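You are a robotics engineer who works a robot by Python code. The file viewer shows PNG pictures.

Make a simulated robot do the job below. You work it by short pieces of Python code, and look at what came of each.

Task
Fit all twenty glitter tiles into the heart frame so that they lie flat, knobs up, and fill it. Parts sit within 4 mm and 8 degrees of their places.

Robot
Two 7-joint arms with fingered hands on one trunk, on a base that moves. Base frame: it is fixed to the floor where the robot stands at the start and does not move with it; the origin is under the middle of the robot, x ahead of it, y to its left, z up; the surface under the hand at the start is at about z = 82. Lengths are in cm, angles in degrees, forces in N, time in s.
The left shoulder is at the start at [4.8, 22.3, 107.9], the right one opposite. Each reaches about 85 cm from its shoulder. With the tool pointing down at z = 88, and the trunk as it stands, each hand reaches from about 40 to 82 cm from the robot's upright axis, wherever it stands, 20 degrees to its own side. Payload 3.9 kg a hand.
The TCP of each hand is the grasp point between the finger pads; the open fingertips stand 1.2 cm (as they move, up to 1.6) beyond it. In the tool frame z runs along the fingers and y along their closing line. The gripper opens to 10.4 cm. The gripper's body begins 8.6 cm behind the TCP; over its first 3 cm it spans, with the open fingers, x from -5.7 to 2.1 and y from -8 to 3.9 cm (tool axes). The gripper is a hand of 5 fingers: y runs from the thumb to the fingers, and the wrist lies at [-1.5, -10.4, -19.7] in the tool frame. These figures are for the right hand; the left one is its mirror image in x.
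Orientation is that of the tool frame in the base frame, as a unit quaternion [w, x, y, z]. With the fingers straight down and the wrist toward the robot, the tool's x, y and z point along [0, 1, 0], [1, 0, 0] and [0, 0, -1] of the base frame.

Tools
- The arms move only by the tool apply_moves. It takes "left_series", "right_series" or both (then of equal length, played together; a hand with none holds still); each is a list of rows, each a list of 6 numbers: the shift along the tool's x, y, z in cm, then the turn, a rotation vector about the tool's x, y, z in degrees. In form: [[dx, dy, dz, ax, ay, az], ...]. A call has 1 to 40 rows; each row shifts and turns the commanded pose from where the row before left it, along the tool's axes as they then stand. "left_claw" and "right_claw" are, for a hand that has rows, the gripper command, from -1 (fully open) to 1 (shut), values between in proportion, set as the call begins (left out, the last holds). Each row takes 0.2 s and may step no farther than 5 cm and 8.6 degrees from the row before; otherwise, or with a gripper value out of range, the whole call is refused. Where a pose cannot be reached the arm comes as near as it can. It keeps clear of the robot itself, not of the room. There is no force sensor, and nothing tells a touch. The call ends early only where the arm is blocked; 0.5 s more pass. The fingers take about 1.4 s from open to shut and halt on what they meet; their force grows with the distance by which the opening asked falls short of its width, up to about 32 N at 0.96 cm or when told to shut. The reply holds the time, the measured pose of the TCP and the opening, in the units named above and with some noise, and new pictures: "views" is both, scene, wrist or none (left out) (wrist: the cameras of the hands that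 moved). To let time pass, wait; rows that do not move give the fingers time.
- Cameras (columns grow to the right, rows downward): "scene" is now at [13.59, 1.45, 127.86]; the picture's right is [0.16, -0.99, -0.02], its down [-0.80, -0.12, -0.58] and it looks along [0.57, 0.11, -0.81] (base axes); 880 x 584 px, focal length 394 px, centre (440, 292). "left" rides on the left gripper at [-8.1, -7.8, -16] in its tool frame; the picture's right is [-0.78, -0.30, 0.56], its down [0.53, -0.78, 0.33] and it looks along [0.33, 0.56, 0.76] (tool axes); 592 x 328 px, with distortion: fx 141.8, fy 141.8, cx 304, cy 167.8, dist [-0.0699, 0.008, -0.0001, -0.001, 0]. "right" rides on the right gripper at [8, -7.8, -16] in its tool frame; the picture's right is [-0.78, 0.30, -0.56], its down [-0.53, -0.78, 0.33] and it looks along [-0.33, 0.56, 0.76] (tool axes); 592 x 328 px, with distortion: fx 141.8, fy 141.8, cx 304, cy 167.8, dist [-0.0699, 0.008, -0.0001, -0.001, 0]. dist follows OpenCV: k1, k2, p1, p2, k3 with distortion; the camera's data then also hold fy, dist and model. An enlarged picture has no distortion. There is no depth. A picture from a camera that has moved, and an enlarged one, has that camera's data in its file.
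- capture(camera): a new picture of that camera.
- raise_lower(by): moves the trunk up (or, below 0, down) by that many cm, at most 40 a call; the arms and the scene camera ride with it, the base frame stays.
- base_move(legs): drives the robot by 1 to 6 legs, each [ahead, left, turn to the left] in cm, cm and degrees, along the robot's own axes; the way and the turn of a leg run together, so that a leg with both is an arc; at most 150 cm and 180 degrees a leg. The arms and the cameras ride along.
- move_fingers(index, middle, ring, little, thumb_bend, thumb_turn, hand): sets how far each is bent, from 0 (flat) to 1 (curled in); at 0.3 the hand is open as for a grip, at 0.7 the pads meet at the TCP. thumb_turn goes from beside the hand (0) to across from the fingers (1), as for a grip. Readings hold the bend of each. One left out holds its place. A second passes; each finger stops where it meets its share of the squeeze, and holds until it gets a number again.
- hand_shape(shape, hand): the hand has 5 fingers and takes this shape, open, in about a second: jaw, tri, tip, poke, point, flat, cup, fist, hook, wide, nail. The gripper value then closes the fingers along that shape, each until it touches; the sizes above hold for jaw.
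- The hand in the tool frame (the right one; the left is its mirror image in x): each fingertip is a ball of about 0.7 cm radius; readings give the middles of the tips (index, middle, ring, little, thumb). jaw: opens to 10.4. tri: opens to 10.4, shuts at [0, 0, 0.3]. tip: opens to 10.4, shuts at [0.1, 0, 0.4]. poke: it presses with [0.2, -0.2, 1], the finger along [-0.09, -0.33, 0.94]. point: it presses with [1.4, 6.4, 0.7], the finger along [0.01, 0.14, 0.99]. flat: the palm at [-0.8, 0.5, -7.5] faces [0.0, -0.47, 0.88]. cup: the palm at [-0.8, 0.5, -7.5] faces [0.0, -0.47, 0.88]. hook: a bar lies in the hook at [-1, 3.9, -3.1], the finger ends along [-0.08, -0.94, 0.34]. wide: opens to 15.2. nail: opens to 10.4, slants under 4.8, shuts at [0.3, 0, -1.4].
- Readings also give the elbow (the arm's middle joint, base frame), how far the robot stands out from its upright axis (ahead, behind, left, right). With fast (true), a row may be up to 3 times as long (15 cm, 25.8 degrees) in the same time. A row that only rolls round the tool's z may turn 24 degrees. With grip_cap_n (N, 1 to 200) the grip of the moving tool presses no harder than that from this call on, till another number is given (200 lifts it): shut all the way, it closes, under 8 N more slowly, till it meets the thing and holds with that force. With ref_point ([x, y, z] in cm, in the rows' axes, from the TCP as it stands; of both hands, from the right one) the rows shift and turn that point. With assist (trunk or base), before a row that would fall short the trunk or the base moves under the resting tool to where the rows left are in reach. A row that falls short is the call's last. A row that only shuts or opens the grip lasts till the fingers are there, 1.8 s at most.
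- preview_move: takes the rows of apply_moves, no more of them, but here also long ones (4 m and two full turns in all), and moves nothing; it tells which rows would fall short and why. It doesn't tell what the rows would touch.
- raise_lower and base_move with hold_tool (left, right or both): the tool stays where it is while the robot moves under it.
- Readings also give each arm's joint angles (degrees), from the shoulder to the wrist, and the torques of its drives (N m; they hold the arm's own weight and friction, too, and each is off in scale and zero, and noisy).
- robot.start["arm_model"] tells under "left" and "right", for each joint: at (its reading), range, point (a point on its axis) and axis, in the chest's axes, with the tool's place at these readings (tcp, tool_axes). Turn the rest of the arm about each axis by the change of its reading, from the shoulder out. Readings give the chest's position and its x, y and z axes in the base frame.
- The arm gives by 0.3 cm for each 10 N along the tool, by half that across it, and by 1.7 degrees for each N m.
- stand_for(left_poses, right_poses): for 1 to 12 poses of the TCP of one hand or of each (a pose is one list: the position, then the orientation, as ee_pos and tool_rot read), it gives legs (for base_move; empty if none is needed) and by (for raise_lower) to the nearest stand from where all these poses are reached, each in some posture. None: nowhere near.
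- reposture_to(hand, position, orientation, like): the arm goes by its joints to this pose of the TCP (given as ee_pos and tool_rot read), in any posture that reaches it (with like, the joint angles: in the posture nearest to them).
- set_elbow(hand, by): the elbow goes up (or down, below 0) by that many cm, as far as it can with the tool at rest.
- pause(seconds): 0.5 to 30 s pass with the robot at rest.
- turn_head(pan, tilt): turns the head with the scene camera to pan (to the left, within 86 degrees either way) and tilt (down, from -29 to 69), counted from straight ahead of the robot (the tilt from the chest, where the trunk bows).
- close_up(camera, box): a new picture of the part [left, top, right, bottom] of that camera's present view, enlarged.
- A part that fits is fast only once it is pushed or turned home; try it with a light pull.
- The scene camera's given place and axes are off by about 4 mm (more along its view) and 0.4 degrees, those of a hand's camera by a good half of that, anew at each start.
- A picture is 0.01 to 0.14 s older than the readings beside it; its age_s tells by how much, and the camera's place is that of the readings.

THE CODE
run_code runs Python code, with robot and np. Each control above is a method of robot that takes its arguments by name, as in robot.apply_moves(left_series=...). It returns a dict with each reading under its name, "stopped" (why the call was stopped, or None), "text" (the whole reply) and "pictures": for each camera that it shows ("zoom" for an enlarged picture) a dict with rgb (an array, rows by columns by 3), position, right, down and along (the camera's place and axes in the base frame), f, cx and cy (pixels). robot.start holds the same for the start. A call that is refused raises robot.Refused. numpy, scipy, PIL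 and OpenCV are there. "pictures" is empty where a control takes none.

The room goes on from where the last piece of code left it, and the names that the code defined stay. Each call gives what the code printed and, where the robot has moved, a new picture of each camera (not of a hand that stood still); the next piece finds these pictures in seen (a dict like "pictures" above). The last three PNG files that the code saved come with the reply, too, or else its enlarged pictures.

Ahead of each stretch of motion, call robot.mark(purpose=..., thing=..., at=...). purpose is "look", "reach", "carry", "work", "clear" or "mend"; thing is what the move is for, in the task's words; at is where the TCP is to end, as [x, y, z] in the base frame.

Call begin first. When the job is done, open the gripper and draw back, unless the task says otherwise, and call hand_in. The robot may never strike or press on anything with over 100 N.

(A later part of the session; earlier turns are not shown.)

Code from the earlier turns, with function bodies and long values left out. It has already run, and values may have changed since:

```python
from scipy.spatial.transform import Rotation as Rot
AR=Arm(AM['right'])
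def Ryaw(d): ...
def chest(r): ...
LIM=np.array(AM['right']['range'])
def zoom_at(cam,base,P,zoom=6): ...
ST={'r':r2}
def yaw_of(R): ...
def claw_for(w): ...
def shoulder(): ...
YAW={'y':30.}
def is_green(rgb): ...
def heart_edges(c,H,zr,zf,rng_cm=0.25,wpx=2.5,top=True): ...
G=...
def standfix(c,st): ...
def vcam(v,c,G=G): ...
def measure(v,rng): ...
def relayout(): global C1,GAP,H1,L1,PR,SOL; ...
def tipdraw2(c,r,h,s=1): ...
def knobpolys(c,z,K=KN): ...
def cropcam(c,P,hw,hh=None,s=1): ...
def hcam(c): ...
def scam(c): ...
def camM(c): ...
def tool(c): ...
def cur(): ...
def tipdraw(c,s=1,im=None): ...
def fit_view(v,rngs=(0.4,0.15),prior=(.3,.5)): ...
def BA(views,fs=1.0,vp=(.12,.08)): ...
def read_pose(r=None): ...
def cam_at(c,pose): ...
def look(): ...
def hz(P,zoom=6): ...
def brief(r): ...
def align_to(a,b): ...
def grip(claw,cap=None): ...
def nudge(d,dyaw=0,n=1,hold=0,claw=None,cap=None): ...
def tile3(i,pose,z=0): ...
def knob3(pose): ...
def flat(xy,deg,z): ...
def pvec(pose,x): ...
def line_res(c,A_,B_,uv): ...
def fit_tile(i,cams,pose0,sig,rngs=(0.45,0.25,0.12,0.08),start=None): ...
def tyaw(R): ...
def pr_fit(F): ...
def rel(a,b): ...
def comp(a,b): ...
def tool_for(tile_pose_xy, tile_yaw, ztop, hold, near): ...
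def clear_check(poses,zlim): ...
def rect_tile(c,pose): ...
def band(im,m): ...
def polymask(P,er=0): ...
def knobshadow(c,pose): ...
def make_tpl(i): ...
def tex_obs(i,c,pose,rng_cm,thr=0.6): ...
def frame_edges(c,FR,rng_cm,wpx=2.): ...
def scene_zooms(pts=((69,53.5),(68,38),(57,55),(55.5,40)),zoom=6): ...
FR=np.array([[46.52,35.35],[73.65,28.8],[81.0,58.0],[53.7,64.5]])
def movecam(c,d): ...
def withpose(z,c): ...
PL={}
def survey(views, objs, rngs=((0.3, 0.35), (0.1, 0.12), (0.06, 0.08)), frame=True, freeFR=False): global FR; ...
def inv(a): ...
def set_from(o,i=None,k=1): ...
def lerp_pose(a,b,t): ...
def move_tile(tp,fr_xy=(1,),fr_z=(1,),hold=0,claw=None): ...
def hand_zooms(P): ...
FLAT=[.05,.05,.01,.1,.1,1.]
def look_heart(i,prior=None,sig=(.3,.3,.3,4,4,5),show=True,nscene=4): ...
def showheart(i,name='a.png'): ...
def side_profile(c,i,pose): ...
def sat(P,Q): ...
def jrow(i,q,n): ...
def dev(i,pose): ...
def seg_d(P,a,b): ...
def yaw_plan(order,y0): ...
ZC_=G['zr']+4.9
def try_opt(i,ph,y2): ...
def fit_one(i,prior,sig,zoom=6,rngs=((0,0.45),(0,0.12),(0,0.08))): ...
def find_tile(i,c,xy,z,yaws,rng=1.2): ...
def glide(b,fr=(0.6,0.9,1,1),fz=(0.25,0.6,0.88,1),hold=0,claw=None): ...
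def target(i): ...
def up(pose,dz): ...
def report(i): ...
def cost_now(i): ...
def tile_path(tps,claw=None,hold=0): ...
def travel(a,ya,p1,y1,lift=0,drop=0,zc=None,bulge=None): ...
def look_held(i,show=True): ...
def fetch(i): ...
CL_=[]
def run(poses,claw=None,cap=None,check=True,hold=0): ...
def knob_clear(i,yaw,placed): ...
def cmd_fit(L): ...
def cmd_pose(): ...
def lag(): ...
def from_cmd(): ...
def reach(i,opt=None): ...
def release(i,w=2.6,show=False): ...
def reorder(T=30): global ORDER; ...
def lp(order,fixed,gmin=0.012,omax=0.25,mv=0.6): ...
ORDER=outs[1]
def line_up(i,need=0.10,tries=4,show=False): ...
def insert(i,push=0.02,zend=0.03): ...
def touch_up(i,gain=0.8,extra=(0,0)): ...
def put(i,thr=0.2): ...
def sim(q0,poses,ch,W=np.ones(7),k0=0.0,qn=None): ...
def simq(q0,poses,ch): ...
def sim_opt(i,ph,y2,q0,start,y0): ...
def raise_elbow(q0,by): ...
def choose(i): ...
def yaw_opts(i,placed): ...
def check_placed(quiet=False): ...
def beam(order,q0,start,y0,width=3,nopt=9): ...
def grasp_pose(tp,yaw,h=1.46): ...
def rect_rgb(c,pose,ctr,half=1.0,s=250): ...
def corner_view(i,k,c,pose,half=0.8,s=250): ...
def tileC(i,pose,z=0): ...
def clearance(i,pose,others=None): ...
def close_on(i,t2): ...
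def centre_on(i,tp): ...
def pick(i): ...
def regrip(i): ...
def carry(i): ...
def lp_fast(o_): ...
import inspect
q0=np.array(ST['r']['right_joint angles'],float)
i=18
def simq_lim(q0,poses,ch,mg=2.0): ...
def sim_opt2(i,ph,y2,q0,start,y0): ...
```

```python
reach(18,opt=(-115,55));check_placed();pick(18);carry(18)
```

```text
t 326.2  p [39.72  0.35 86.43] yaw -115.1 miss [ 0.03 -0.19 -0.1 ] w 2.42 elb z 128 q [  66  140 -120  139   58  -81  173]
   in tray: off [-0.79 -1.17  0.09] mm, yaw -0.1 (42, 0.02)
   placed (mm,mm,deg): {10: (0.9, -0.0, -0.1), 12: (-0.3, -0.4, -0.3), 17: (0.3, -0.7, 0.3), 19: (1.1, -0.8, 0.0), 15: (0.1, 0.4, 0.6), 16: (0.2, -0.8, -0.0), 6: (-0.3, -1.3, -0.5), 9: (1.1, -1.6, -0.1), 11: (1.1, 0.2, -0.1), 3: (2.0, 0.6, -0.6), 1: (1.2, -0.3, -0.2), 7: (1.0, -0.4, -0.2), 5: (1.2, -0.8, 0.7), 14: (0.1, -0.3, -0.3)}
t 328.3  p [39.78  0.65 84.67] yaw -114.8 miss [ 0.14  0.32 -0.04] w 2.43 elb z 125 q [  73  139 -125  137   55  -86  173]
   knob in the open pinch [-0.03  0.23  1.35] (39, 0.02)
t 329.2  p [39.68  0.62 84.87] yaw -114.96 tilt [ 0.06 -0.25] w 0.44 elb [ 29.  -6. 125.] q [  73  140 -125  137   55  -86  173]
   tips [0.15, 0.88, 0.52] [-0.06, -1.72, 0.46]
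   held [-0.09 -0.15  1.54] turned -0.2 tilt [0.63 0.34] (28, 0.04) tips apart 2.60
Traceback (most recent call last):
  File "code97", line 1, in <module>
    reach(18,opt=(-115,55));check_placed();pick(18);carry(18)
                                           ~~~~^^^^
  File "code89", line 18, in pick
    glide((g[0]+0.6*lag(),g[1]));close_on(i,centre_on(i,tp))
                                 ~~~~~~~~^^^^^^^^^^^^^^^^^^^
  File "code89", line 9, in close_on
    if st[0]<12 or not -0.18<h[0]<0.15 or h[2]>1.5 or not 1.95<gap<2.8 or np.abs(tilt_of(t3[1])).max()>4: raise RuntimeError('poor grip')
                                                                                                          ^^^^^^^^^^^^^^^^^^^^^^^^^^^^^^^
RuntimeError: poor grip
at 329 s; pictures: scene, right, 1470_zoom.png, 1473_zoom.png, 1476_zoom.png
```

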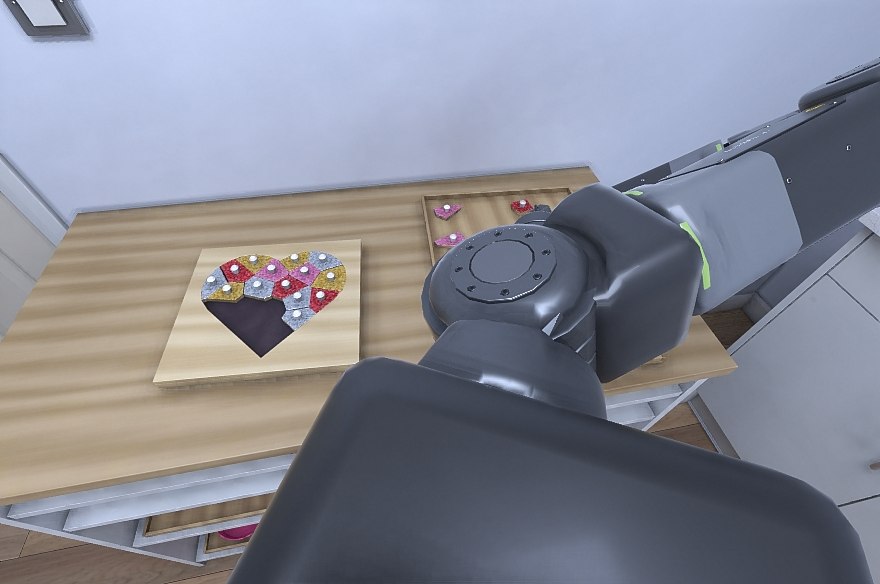

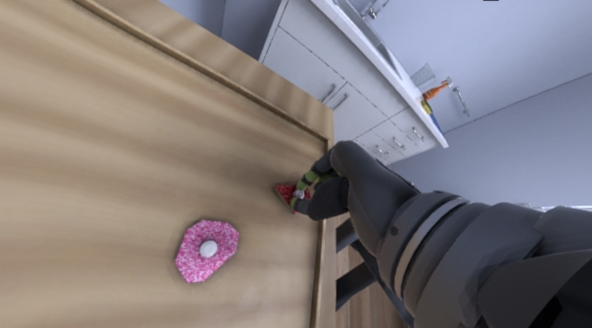

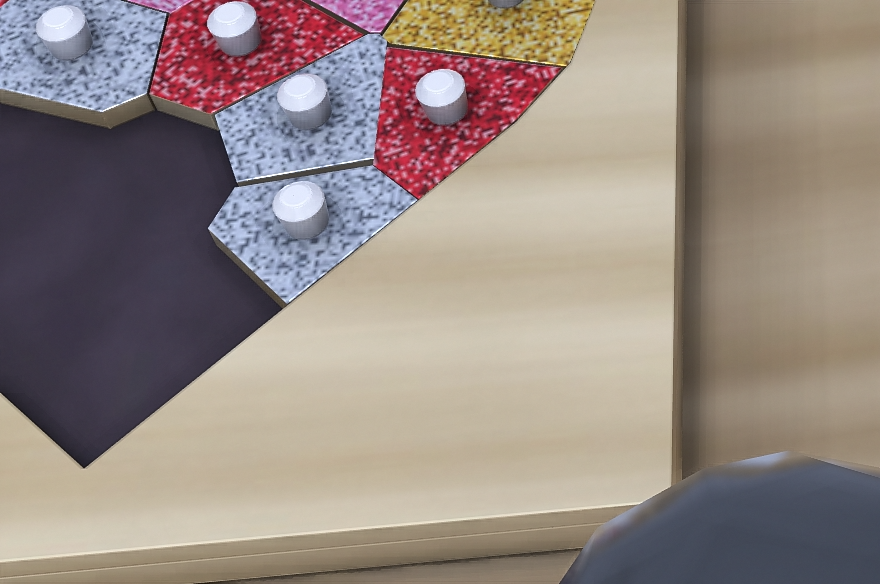

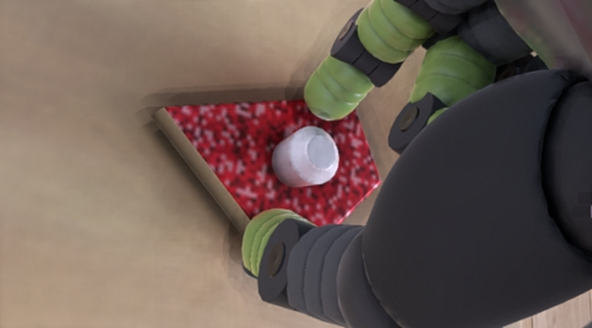

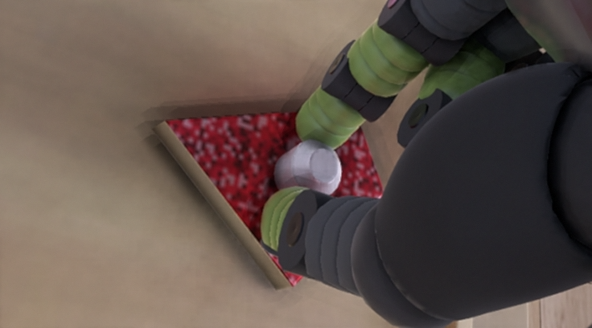

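```python
T=[]
for k in range(6):
    r=robot.capture(camera='right')
    T.append([r.get(k_) for k_ in r if 'tip' in k_ and 'right' in k_])
print([k_ for k_ in r]);print(T[:2])
```

```text
['stopped', 'text', 'taken', 'pictures']
[[], []]
at 329 s; pictures: none, as the robot has not moved
```

```python
regrip(18);carry(18)
```

```text
t 331.0  p [39.7   0.77 84.69] yaw -115.0 miss [ 0.03  0.01 -0.11] w 2.51 elb z 125 q [  73  139 -125  137   55  -85  173]
   knob in the open pinch [-0.03 -0.14  1.31] (39, 0.03)
t 331.7  p [39.67  0.77 84.76] yaw -114.8 miss [-0.05 -0.1  -0.01] w 2.2 elb z 125 q [  73  139 -125  138   55  -86  173]
   knob in the open pinch [ 0.01 -0.04  1.33] (38, 0.03)
t 332.5  p [39.89  0.74 84.8 ] yaw -114.82 tilt [ 0.09 -0.14] w 0.64 elb [ 29.  -6. 125.] q [  73  139 -125  137   56  -86  173]
   tips [0.11, 1.18, 0.46] [-0.04, -1.45, 0.35]
   held [-0.07 -0.    1.4 ] turned 0.6 tilt [0.04 0.16] (28, 0.03) tips apart 2.63
   target mm/deg [ 0.06 -1.   -0.  ] entry offset [0.8  2.47] clearance 2.0 plan 0.60 least later 1.5
t 339.4  p [56.18 46.63 86.84] yaw 54.7 miss [-0.25  0.04 -0.03] w 0.74 elb z 116 q [ 58  86 -82 129  38 -48  60]
   tile 18 off place mm [-0.64  2.22] z 1.22 yaw -0.43 tilt [-0.87  1.13] hold [-0.1   0.02  1.4 ] n (25, 0.03) (29, 0.02) vis-read [0.19 0.14 0.03]
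   clearance mm {-1: 1.1, 14: 3.4} bottom 0.34
at 339 s; pictures: scene, right, 1504_zoom.png, 1505_zoom.png, 1506_zoom.png
```

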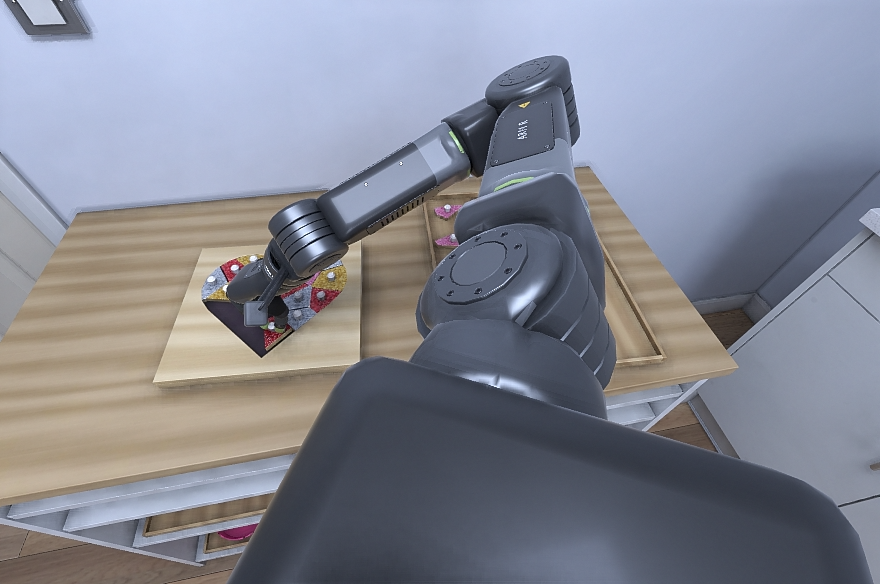

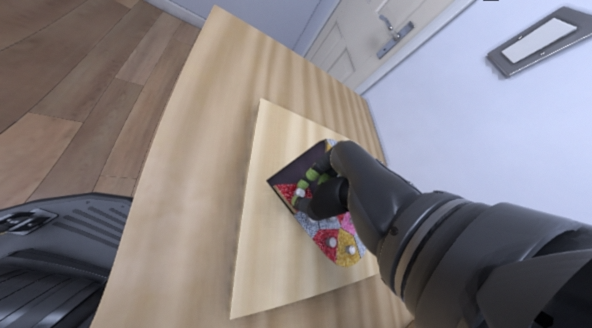

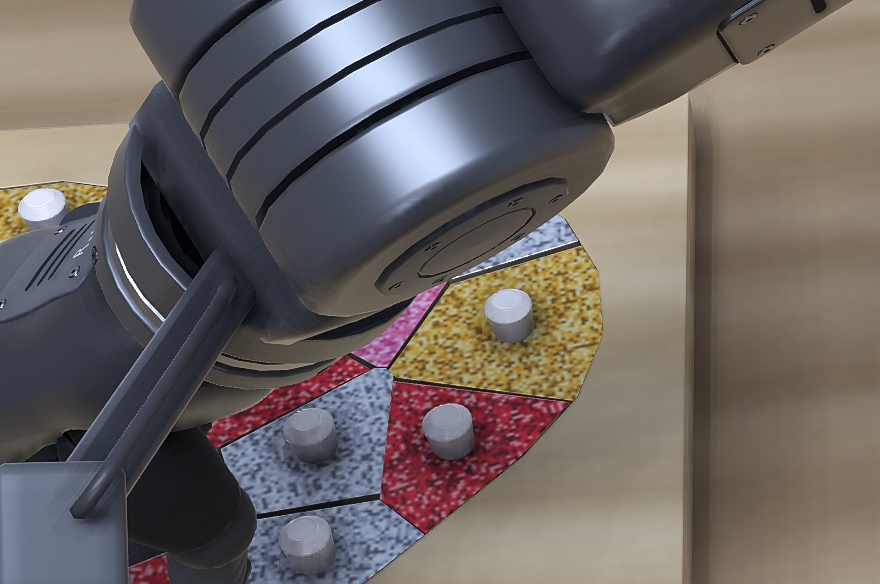

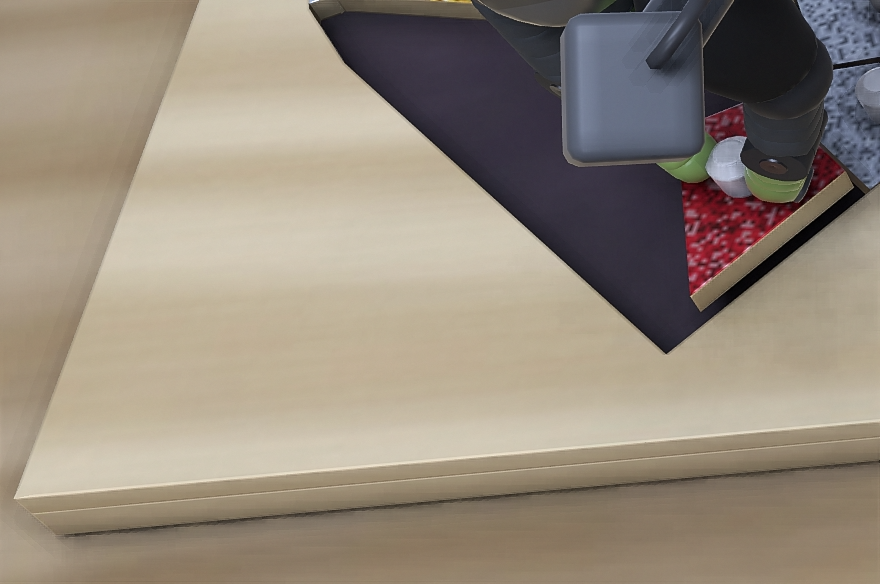

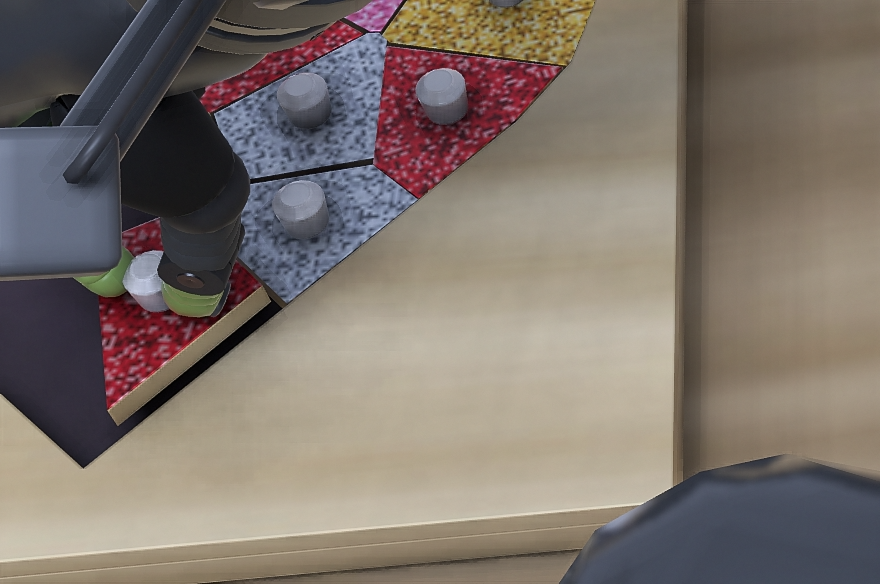

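```python
print('loss',put(18))
```

```text
t 340.9  p [56.4  46.2  85.75] yaw 55.1 miss [-0.05 -0.2   0.07] w 0.74 elb z 116 q [ 57  86 -83 128  37 -44  61]
   tile 15 moved [ 0.04 -0.09 -0.11]
   tile 14 moved [ 0.04 -0.12  0.28]
   tile 18 off place mm [ 0.88 -2.43] z 0.11 yaw 0.01 tilt [-0.07  0.23] hold [-0.1   0.01  1.39] n (21, 0.03) (29, 0.03) vis-read [0.14 0.09 0.  ]
   clearance mm {-1: -0.0, 14: -0.0} bottom -0.70
   from target mm/deg [ 0.81 -1.43  0.01] plan loss 0.02 least later 1.3
t 341.7  p [56.41 46.41 85.63] yaw 55.1 miss [-0.06  0.02 -0.03] w 0.63 elb z 116 q [ 57  86 -83 128  36 -44  61]
   tile 18 off place mm [ 0.54 -1.52] z 0.01 yaw 0.38 tilt [-0.01 -0.2 ] hold [-0.14 -0.01  1.4 ] n (23, 0.03) (29, 0.03) vis-read [0.08 0.   0.03]
   clearance mm {-1: -0.0, 14: 1.0} bottom -0.80
   from target mm/deg [ 0.48 -0.52  0.38] plan loss 0.04 least later 1.3
loss 0.03655153662639743
at 342 s; pictures: scene, right, a.png
```

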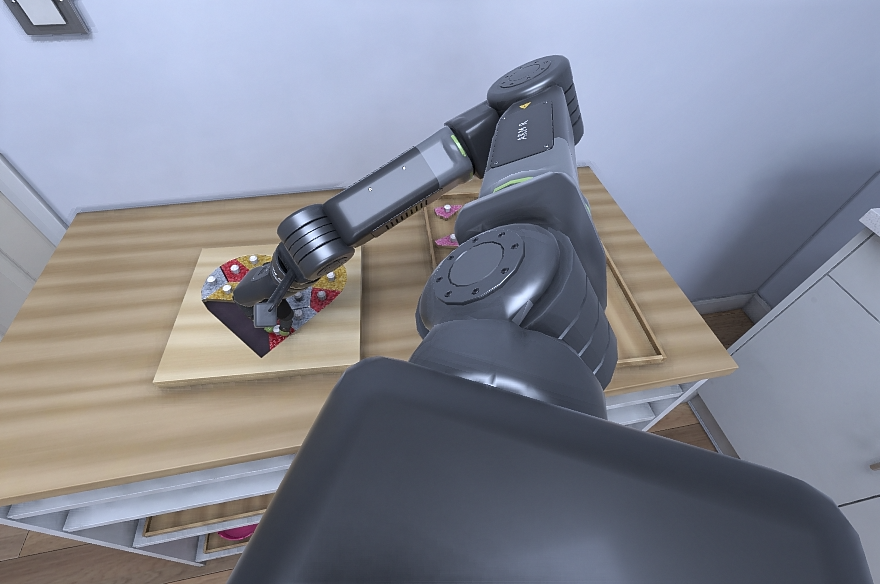

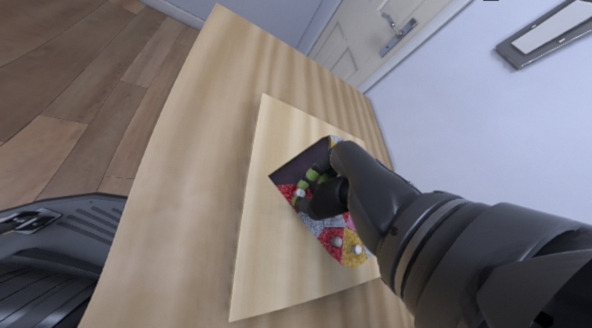

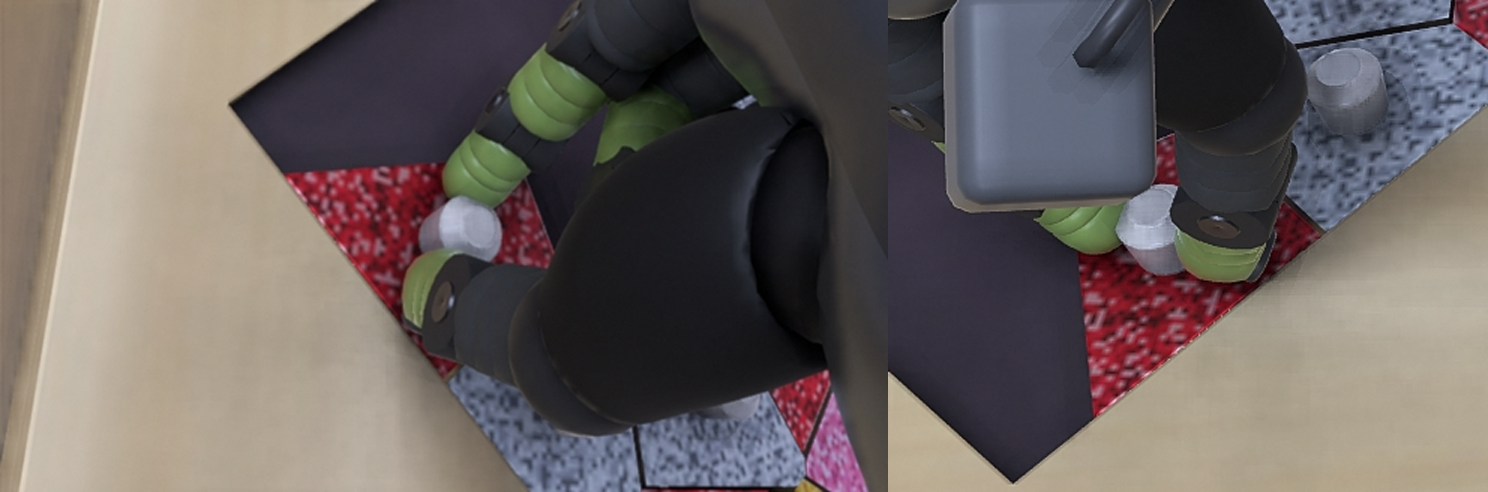

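```python
release(18)
```

```text
t 343.6  p [56.4  46.31 85.9 ] yaw 55.1 miss [-0.09 -0.1   0.07] w 2.74 elb z 116 q [ 57  86 -83 128  37 -44  61]
t 344.8  p [56.5  46.34 87.98] yaw 55.1 miss [ 0.1   0.04 -0.12] w 2.73 elb z 117 q [ 59  88 -81 130  42 -47  58]
   tile 18 off place mm [ 0.66 -1.51] z 0.00 yaw 0.41 tilt [-0.02 -0.05] hold [-0.22 -0.    3.73] n (44, 0.02) (40, 0.02) vis-read [-0.03  0.07  0.01]
at 345 s; pictures: scene, right, 1546_zoom.png, 1547_zoom.png, 1548_zoom.png
```

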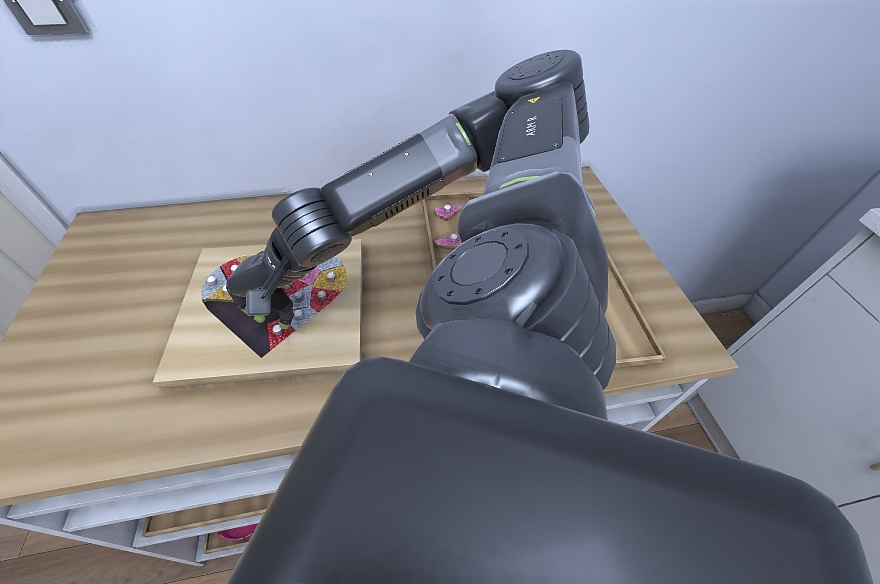

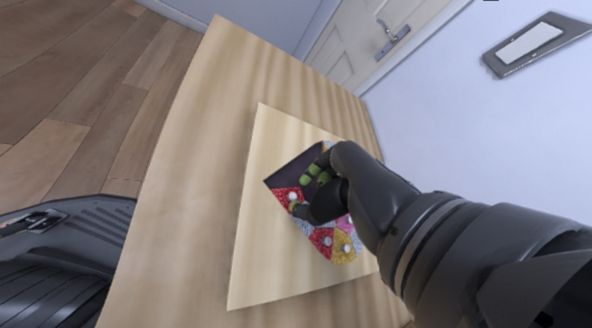

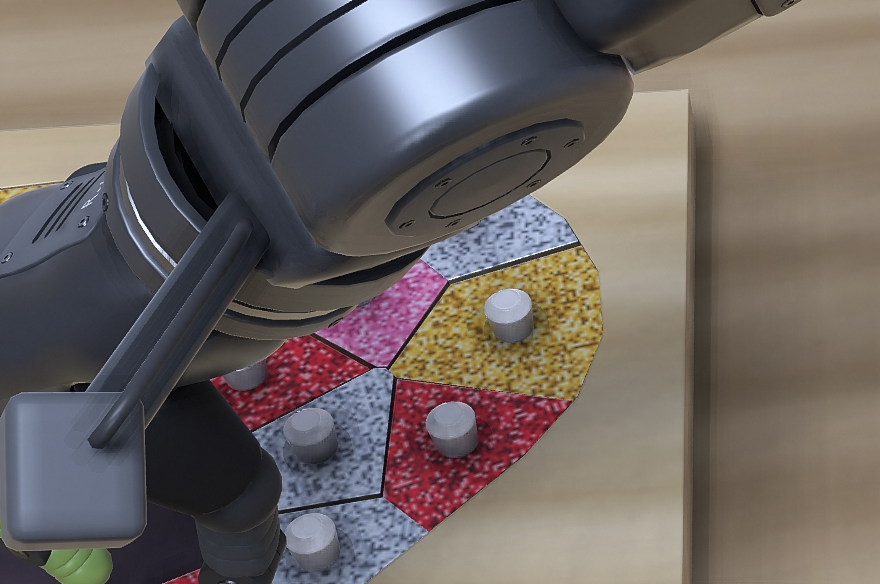

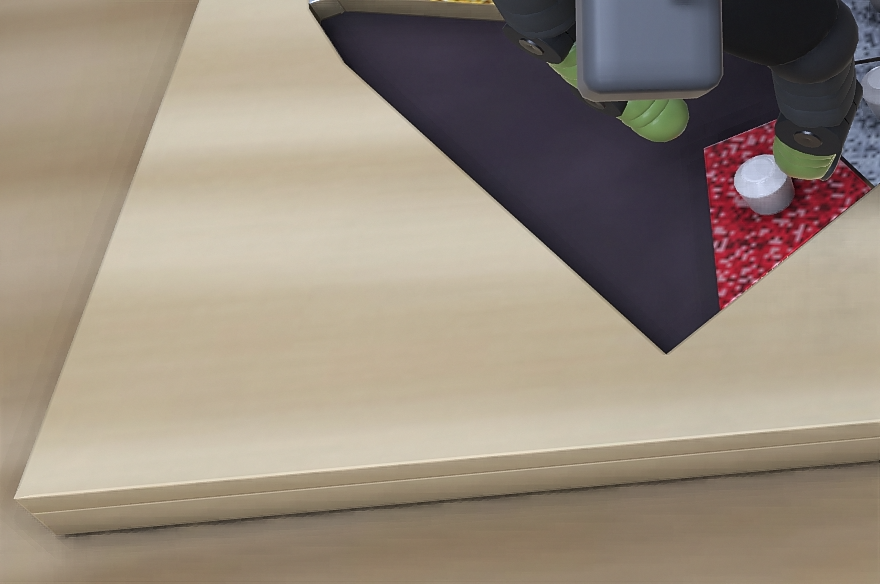

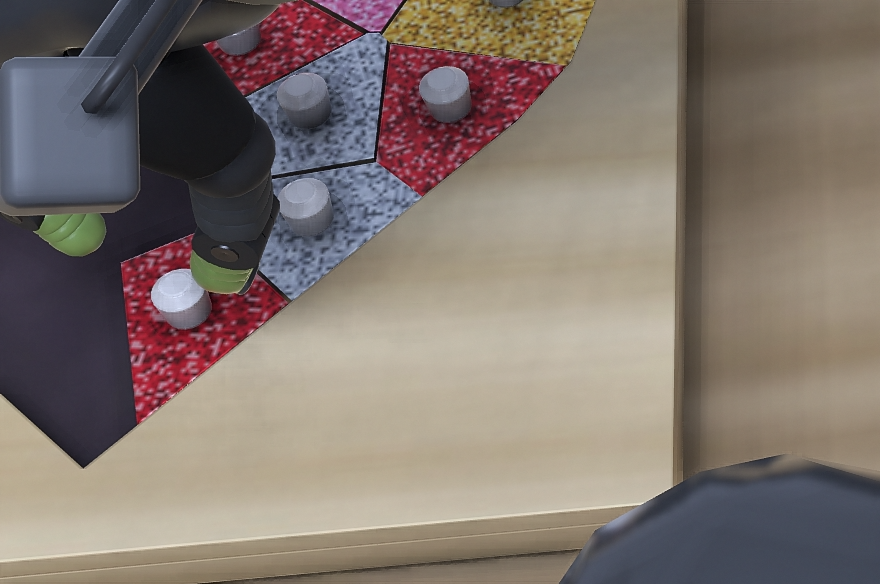

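```python
import itertools
fx={j:dev(j,PL[j]) for j in PL};res=[]
for o1 in itertools.permutations([4,0,2,8,13]):
    v,pl,_=lp(list(o1),fx);res.append((v,o1,[round(float(pl[i][2])*10,1) for i in o1]))
res.sort()
for x in res[:16]:print(round(x[0],2),x[1],x[2])
for x in res[:5]:
    b=beam(list(x[1]),ST['r']['right_joint angles'],cur(),YAW['y'],3,8);print(round(b[0]),[tuple(float(v) for v in t) for t in b[4]])
```

```text
0.54 (0, 4, 8, 2, 13) [2.1, 2.1, 2.0, 2.0, 1.3]
0.54 (4, 0, 8, 2, 13) [2.1, 2.1, 2.0, 2.0, 1.3]
0.55 (0, 4, 8, 13, 2) [2.0, 2.1, 2.1, 1.3, 1.9]
0.55 (4, 0, 8, 13, 2) [2.1, 2.0, 2.1, 1.3, 1.9]
0.55 (4, 8, 0, 2, 13) [2.1, 1.9, 1.8, 2.0, 1.3]
0.56 (0, 4, 2, 8, 13) [2.0, 2.1, 2.4, 1.7, 1.3]
0.56 (4, 0, 2, 8, 13) [2.1, 2.0, 2.4, 1.7, 1.3]
0.56 (0, 2, 4, 8, 13) [2.0, 2.4, 2.1, 1.7, 1.3]
0.56 (0, 4, 13, 8, 2) [2.0, 2.1, 1.3, 1.8, 1.9]
0.56 (4, 0, 13, 8, 2) [2.1, 2.0, 1.3, 1.8, 1.9]
0.56 (4, 13, 0, 8, 2) [2.1, 1.3, 2.0, 1.8, 1.9]
0.57 (4, 8, 0, 13, 2) [2.1, 2.2, 1.7, 1.3, 1.9]
0.57 (4, 8, 13, 0, 2) [2.1, 2.2, 1.3, 1.7, 1.9]
0.57 (0, 2, 8, 4, 13) [2.0, 2.4, 1.8, 1.8, 1.3]
0.58 (4, 8, 13, 2, 0) [2.1, 2.3, 1.3, 1.9, 1.6]
0.58 (4, 0, 2, 13, 8) [2.1, 2.0, 2.4, 1.3, 1.7]
200 [(0.0, -25.0, 102.0, 32.0, 4.0, 111.0, 112.0, 1.0), (4.0, 25.0, 135.0, 21.0, 2.0, 112.0, 116.0, 0.6), (8.0, 165.0, -8.0, 13.0, 6.0, 110.0, 110.0, 1.7), (2.0, 45.0, 11.0, 13.0, 6.0, 110.0, 111.0, 0.6), (13.0, 95.0, 22.0, 16.0, 2.0, 111.0, 113.0, 1.2)]
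204 [(4.0, 55.0, 165.0, 22.0, 2.0, 115.0, 116.0, 1.8), (0.0, 65.0, 192.0, 10.0, 5.0, 114.0, 115.0, 0.6), (8.0, 165.0, -8.0, 13.0, 6.0, 114.0, 114.0, 1.7), (2.0, 45.0, 11.0, 19.0, 6.0, 113.0, 114.0, 0.6), (13.0, 65.0, -8.0, 10.0, 2.0, 114.0, 115.0, 1.2)]
199 [(0.0, -25.0, 102.0, 32.0, 4.0, 111.0, 112.0, 1.0), (4.0, 25.0, 135.0, 21.0, 2.0, 112.0, 116.0, 0.6), (8.0, 165.0, -8.0, 13.0, 6.0, 110.0, 110.0, 1.7), (13.0, 80.0, 7.0, 13.0, 2.0, 111.0, 114.0, 1.1), (2.0, 45.0, 11.0, 23.0, 2.0, 112.0, 113.0, 0.6)]
203 [(4.0, 55.0, 165.0, 22.0, 2.0, 115.0, 116.0, 1.8), (0.0, 65.0, 192.0, 10.0, 5.0, 114.0, 115.0, 0.6), (8.0, 165.0, -8.0, 13.0, 6.0, 114.0, 114.0, 1.7), (13.0, 65.0, -8.0, 13.0, 2.0, 115.0, 117.0, 1.2), (2.0, 45.0, 11.0, 18.0, 2.0, 112.0, 115.0, 0.6)]
201 [(4.0, 55.0, 165.0, 22.0, 2.0, 115.0, 116.0, 1.8), (8.0, 165.0, -8.0, 16.0, 6.0, 112.0, 113.0, 1.7), (0.0, -70.0, 57.0, 15.0, 6.0, 113.0, 115.0, 1.6), (2.0, 45.0, 11.0, 21.0, 2.0, 112.0, 113.0, 0.6), (13.0, 95.0, 22.0, 16.0, 2.0, 113.0, 115.0, 1.2)]
at 345 s; pictures: none, as the robot has not moved
```

```python
ORDER=list(PL)+[4,8,0,13,2]
fetch(4);print('loss',put(4))
```

```text
plan (tile, pick, place, margin, joint, elbow min, elbow end, knobs) [(4.0, 55.0, 165.0, 22.0, 2.0, 115.0, 116.0, 1.8), (8.0, 165.0, -8.0, 16.0, 6.0, 112.0, 113.0, 1.7), (0.0, -55.0, 72.0, 16.0, 6.0, 113.0, 115.0, 2.0)]
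t 348.5  p [68.34 11.06 86.33] yaw 55.0 miss [ 0.03  0.02 -0.2 ] w 2.76 elb z 120 q [  85  124 -111   92  129  -37  -61]
   in tray: off [-0.81 -0.09  0.03] mm, yaw 0.1 (57, 0.02)
   placed (mm,mm,deg): {10: (0.9, 0.0, -0.1), 12: (-0.4, -0.4, -0.2), 17: (0.4, -0.6, 0.3), 19: (1.2, -0.8, 0.0), 15: (0.5, -0.6, 0.3), 16: (0.2, -0.8, -0.0), 6: (-0.3, -1.3, -0.5), 9: (1.1, -1.6, -0.1), 11: (1.0, 0.2, -0.1), 3: (2.0, 0.6, -0.6), 1: (1.2, -0.3, -0.2), 7: (1.1, -0.4, -0.2), 5: (1.2, -0.8, 0.7), 14: (0.6, -1.7, -0.1), 18: (0.7, -1.5, 0.4)}
t 349.7  p [68.34 11.09 84.78] yaw 55.0 miss [0.1  0.06 0.13] w 2.76 elb z 119 q [  87  123 -115   91  130  -36  -62]
   knob in the open pinch [ 0.04 -0.03  1.38] (44, 0.02)
t 351.1  p [68.24 11.05 84.73] yaw 54.98 tilt [-0.14 -0.07] w 0.93 elb [ 38.  -4. 119.] q [  87  123 -115   91  130  -36  -62]
   tips [0.01, 0.95, 0.45] [-0.02, -1.52, 0.31]
   held [-0.06 -0.21  1.35] turned 1.0 tilt [0.11 0.15] (41, 0.02) tips apart 2.47
   target mm/deg [-0.   -0.89 -0.  ] entry offset [2.47 0.8 ] clearance 1.7 plan 0.57 least later 1.3
t 356.6  p [56.28 49.79 86.79] yaw 164.3 miss [-0.01  0.12 -0.04] w 0.0 elb z 116 q [  82   63  -99   87  125  -75 -100]
Traceback (most recent call last):
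  File "code103", line 2, in <module>
    fetch(4);print('loss',put(4))
    ~~~~~^^^
  File "code62", line 13, in fetch
    reach(i);check_placed();pick(i);carry(i)
                                    ~~~~~^^^
  File "code90", line 8, in carry
    look_held(i,show=False);return report(i)
    ~~~~~~~~~^^^^^^^^^^^^^^
  File "code59", line 41, in look_held
    if st[0]<10: raise RuntimeError('held tile not seen')
                 ^^^^^^^^^^^^^^^^^^^^^^^^^^^^^^^^^^^^^^^^
RuntimeError: held tile not seen
at 357 s; pictures: scene, right, 1562_zoom.png, 1565_zoom.png, 1569_zoom.png
```

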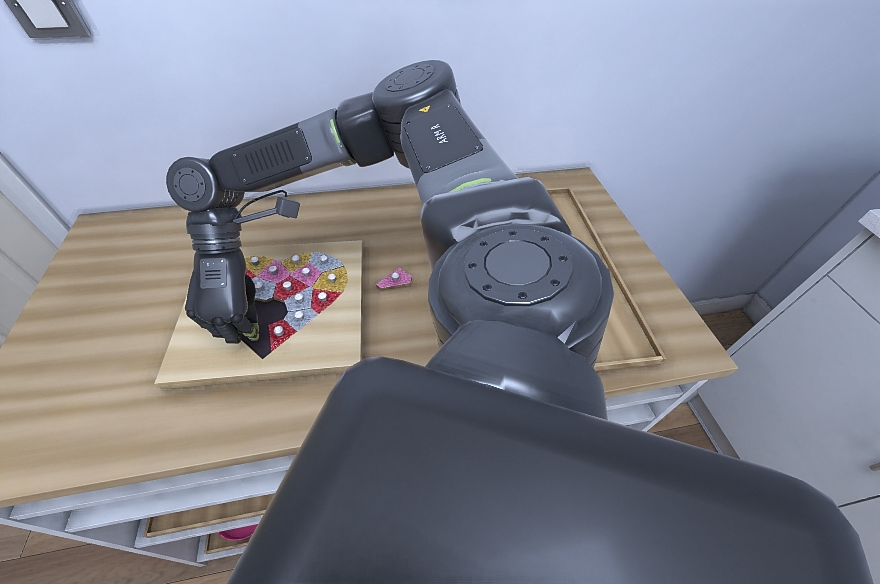

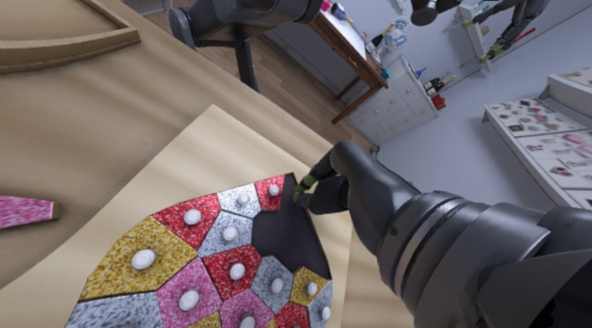

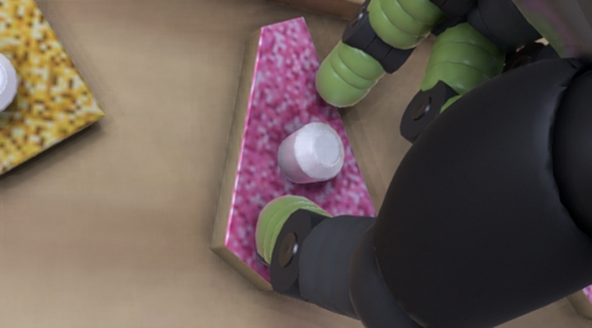

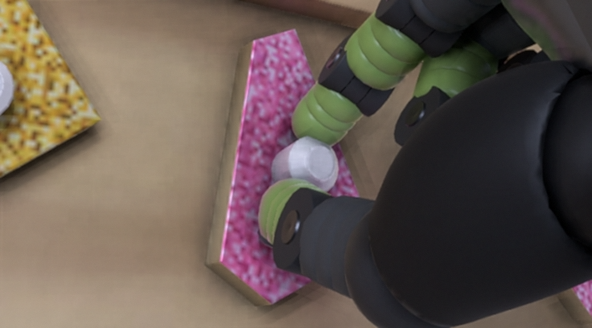

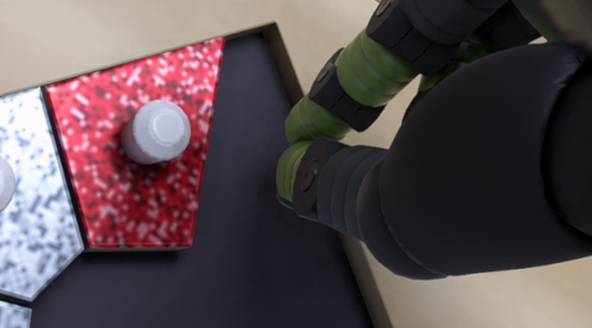

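```python
print(ZC_,G)
P=travel((np.r_[C1[4],G['zt']+1.4],Ryaw(55)),55,[*SOL[4][1],G['zr']+2.6],165)
for p,R in P: print(p.round(1),round(yaw_of(R)))
z=robot.close_up(camera='scene',box=[345,245,445,311])
```

```text
89.14708486691954 {'cam': {'scene': array([ 0.37,  0.39,  0.33, -0.  , -0.25, -0.04]), 'right': array([ 0.07,  0.03, -0.39,  0.03, -0.1 ,  0.05]), 'left': array([-0.07, -0.16,  0.41,  0.15, -0.09, -0.12])}, 'T': {0: array([[77.04, 11.48],
       [75.06,  9.84],
       [77.6 ,  5.31],
       [78.07,  5.08],
       [78.74,  7.48],
       [79.14, 11.29]]), 1: array([[76.33,  3.41],
       [72.43,  1.36],
       [72.83, -0.5 ],
       [75.13, -1.9 ],
       [78.45,  0.17],
       [78.71,  1.42]]), 2: array([[73.88, -5.27],
       [71.46, -6.17],
       [71.92, -9.72],
       [75.34, -9.7 ],
       [75.39, -5.84]]), 3: array([[ 74.3 , -13.39],
       [ 71.8 , -14.64],
       [ 70.99, -18.99],
       [ 75.66, -17.13],
       [ 75.93, -15.49]]), 4: array([[67.97, 14.48],
       [65.95,  9.37],
       [67.05,  8.18],
       [70.4 ,  8.94],
       [69.29, 14.75]]), 5: array([[64.82,  4.33],
       [64.33,  1.66],
       [67.81,  0.17],
       [70.09,  4.04],
       [70.06,  4.38],
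       [69.8 ,  4.56]]), 6: array([[65.95, -2.83],
       [63.95, -3.88],
       [62.27, -5.65],
       [61.63, -6.97],
       [67.65, -7.39],
       [67.11, -2.52]]), 7: array([[ 61.7 , -10.26],
       [ 60.83, -15.02],
       [ 63.17, -16.05],
       [ 65.96, -14.75],
       [ 65.89, -12.68]]), 8: array([[60.35, 15.55],
       [58.4 , 12.61],
       [59.18, 10.65],
       [63.61, 12.58],
       [62.14, 15.68]]), 9: array([[56.28,  7.3 ],
       [55.59,  6.5 ],
       [55.  ,  4.82],
       [58.91,  2.13],
       [61.64,  3.12],
       [62.13,  4.9 ],
       [62.05,  5.23]]), 10: array([[53.6 , -1.09],
       [53.78, -2.21],
       [55.  , -4.44],
       [56.94, -6.13],
       [58.44, -6.7 ],
       [59.37, -4.22],
       [57.72, -0.92]]), 11: array([[ 58.25, -11.22],
       [ 56.01, -10.06],
       [ 53.46,  -9.74],
       [ 51.09, -10.28],
       [ 51.26, -10.77],
       [ 54.54, -13.9 ],
       [ 58.73, -11.73]]), 12: array([[53.13, 18.8 ],
       [48.89, 14.91],
       [50.61, 12.9 ],
       [52.97, 11.75],
       [54.22, 11.48],
       [55.21, 15.54]]), 13: array([[51.46,  9.43],
       [50.17,  9.52],
       [47.52,  7.31],
       [47.31,  5.51],
       [48.5 ,  4.39],
       [50.92,  4.09],
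       [52.1 ,  5.01],
       [52.6 ,  7.68]]), 14: array([[48.77,  1.23],
       [45.57, -0.68],
       [48.12, -4.46],
       [49.71, -3.37],
       [50.  ,  0.41]]), 15: array([[ 43.1 ,  -9.83],
       [ 46.83, -12.15],
       [ 48.7 , -11.69],
       [ 47.84,  -8.18],
       [ 46.94,  -6.11]]), 16: array([[42.75, 19.47],
       [41.73, 19.65],
       [40.86, 14.82],
       [40.95, 14.6 ],
       [45.37, 14.6 ],
       [46.52, 16.92],
       [46.31, 17.53]]), 17: array([[44.55,  8.13],
       [42.64,  9.88],
       [40.33, 10.78],
       [40.28, 11.04],
       [38.95,  7.53],
       [42.64,  6.15],
       [44.92,  7.42]]), 18: array([[39.87,  3.15],
       [36.96,  0.86],
       [37.76, -1.38],
       [43.13, -0.54]]), 19: array([[ 35.55,  -5.57],
       [ 35.17,  -6.1 ],
       [ 37.02, -10.62],
       [ 37.28, -10.78],
       [ 40.28,  -8.66],
       [ 39.43,  -5.09]])}, 'zt': np.float64(83.32705144214009), 'h': array([62.64, 46.93, -0.24,  7.38]), 'zr': np.float64(84.24708486691954), 'dep': np.float64(0.7516338081250065), 'st': array([-0.03, -0.08,  0.01])}
[68.3 11.  84.7] 55
[68.3 11.  85.2] 55
[68.3 11.  86.7] 55
[68.2 11.5 88.5] 56
[67.7 12.9 89.1] 60
[67.  15.3 89.1] 67
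[66.1 18.1 89.1] 75
[65.3 20.9 89.1] 83
[64.4 23.8 89.1] 91
[63.5 26.6 89.1] 99
[62.7 29.4 89.1] 107
[61.8 32.3 89.1] 115
[60.9 35.1 89.1] 123
[60.  37.9 89.1] 131
[59.2 40.7 89.1] 139
[58.3 43.6 89.1] 147
[57.4 46.4 89.1] 155
[56.8 48.4 89.1] 161
[56.5 49.5 89. ] 164
[56.4 49.8 88.2] 165
[56.4 49.8 87.3] 165
[56.4 49.8 86.8] 165
at 357 s; pictures: 1571_zoom.png
```

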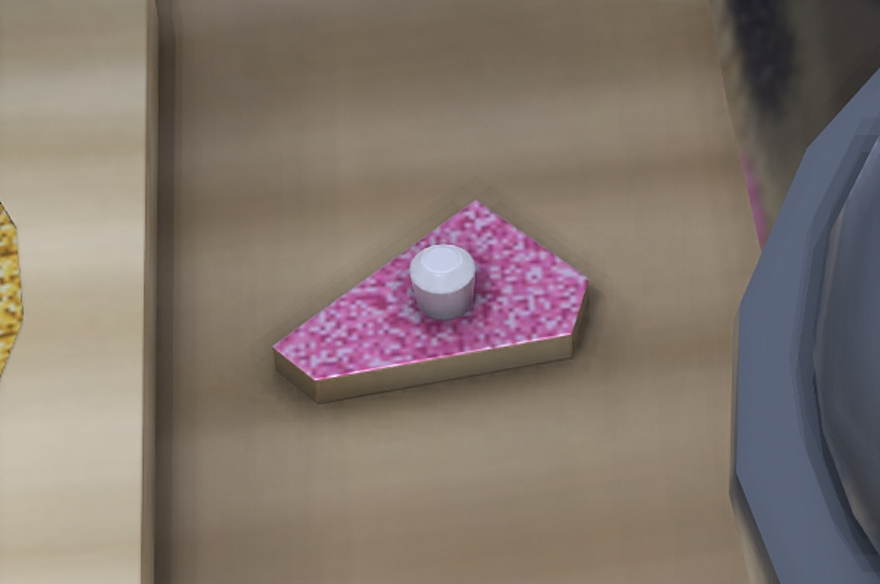

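```python
SC=robot.capture(camera='scene')['pictures']['scene'];SS=scene_zooms();vs=dict(c=scam(SS[0]),ims=SS,sig=[.15]*3+[.1]*3)
o=survey([vs],{j:(PL[j],FLAT) for j in PL});print({j:(o['d'][j][[0,1,5]].round(2),o['st'].get((0,j))) for j in PL})
cs=o['cams'][0]
def ray_z(c,uv,z):
    d=np.array(c['along'])+np.array(c['right'])*(uv[0]-c['cx'])/c['f']+np.array(c['down'])*(uv[1]-c['cy'])/c['f'];p=np.array(c['position']);return p+d*(z-p[2])/d[2]
cz=withpose(SC,cs)
x0=ray_z(cz,(395.3,279),82.8);print(x0)
Z=zoom_at('scene',SC,x0,6);cz=withpose(Z,cs)
best=None
for z in (82.6,82.8,83.0):
    b=find_tile(4,cz,x0[:2],z,np.arange(-60,120,3));print(z,b[0],b[1][0],tyaw(b[1][1]))
    if best is None or b[0]>best[0]:best=b
o2=survey([dict(c=cs,ims=[Z],sig=[1e-4]*6,frame=False)],{4:(best[1],[.5,.5,.5,.3,.3,3])});print(o2['pose'][4][0],tyaw(o2['pose'][4][1]),o2['st'],o2['sd'][4])
print(FR)
for c_,m,ch,n,d in CL_[-4:]:print(n,d,m[0],ch)
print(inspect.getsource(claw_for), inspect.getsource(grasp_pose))
```

```text
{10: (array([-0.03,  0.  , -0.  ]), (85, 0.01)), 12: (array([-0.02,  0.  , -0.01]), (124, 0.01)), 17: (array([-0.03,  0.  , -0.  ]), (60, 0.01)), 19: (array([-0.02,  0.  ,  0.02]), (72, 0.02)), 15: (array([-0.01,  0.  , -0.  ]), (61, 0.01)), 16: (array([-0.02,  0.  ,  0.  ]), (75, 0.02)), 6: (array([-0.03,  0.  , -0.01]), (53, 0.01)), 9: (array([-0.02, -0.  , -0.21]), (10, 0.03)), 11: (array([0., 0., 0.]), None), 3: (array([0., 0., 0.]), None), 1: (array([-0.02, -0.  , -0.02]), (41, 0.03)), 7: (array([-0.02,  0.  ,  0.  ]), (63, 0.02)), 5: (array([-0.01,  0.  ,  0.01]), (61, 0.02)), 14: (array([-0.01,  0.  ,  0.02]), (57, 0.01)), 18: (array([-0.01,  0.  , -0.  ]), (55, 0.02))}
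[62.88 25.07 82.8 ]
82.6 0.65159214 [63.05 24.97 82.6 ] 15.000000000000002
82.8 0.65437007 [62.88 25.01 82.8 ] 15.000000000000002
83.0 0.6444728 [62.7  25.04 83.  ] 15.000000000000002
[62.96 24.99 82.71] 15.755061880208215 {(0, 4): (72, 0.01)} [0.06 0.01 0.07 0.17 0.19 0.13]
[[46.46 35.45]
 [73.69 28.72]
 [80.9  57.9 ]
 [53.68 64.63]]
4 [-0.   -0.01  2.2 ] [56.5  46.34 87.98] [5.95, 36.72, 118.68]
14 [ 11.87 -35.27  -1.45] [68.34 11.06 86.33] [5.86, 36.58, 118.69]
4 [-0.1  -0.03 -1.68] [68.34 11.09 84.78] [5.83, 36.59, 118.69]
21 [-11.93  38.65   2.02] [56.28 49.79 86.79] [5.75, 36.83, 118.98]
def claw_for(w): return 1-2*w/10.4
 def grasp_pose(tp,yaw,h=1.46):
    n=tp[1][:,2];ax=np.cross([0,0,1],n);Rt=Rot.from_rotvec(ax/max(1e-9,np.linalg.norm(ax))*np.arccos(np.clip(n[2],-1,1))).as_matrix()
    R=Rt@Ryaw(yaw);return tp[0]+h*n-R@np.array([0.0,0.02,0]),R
at 357 s; pictures: 1576_zoom.png, 1577_zoom.png, 1578_zoom.png
```

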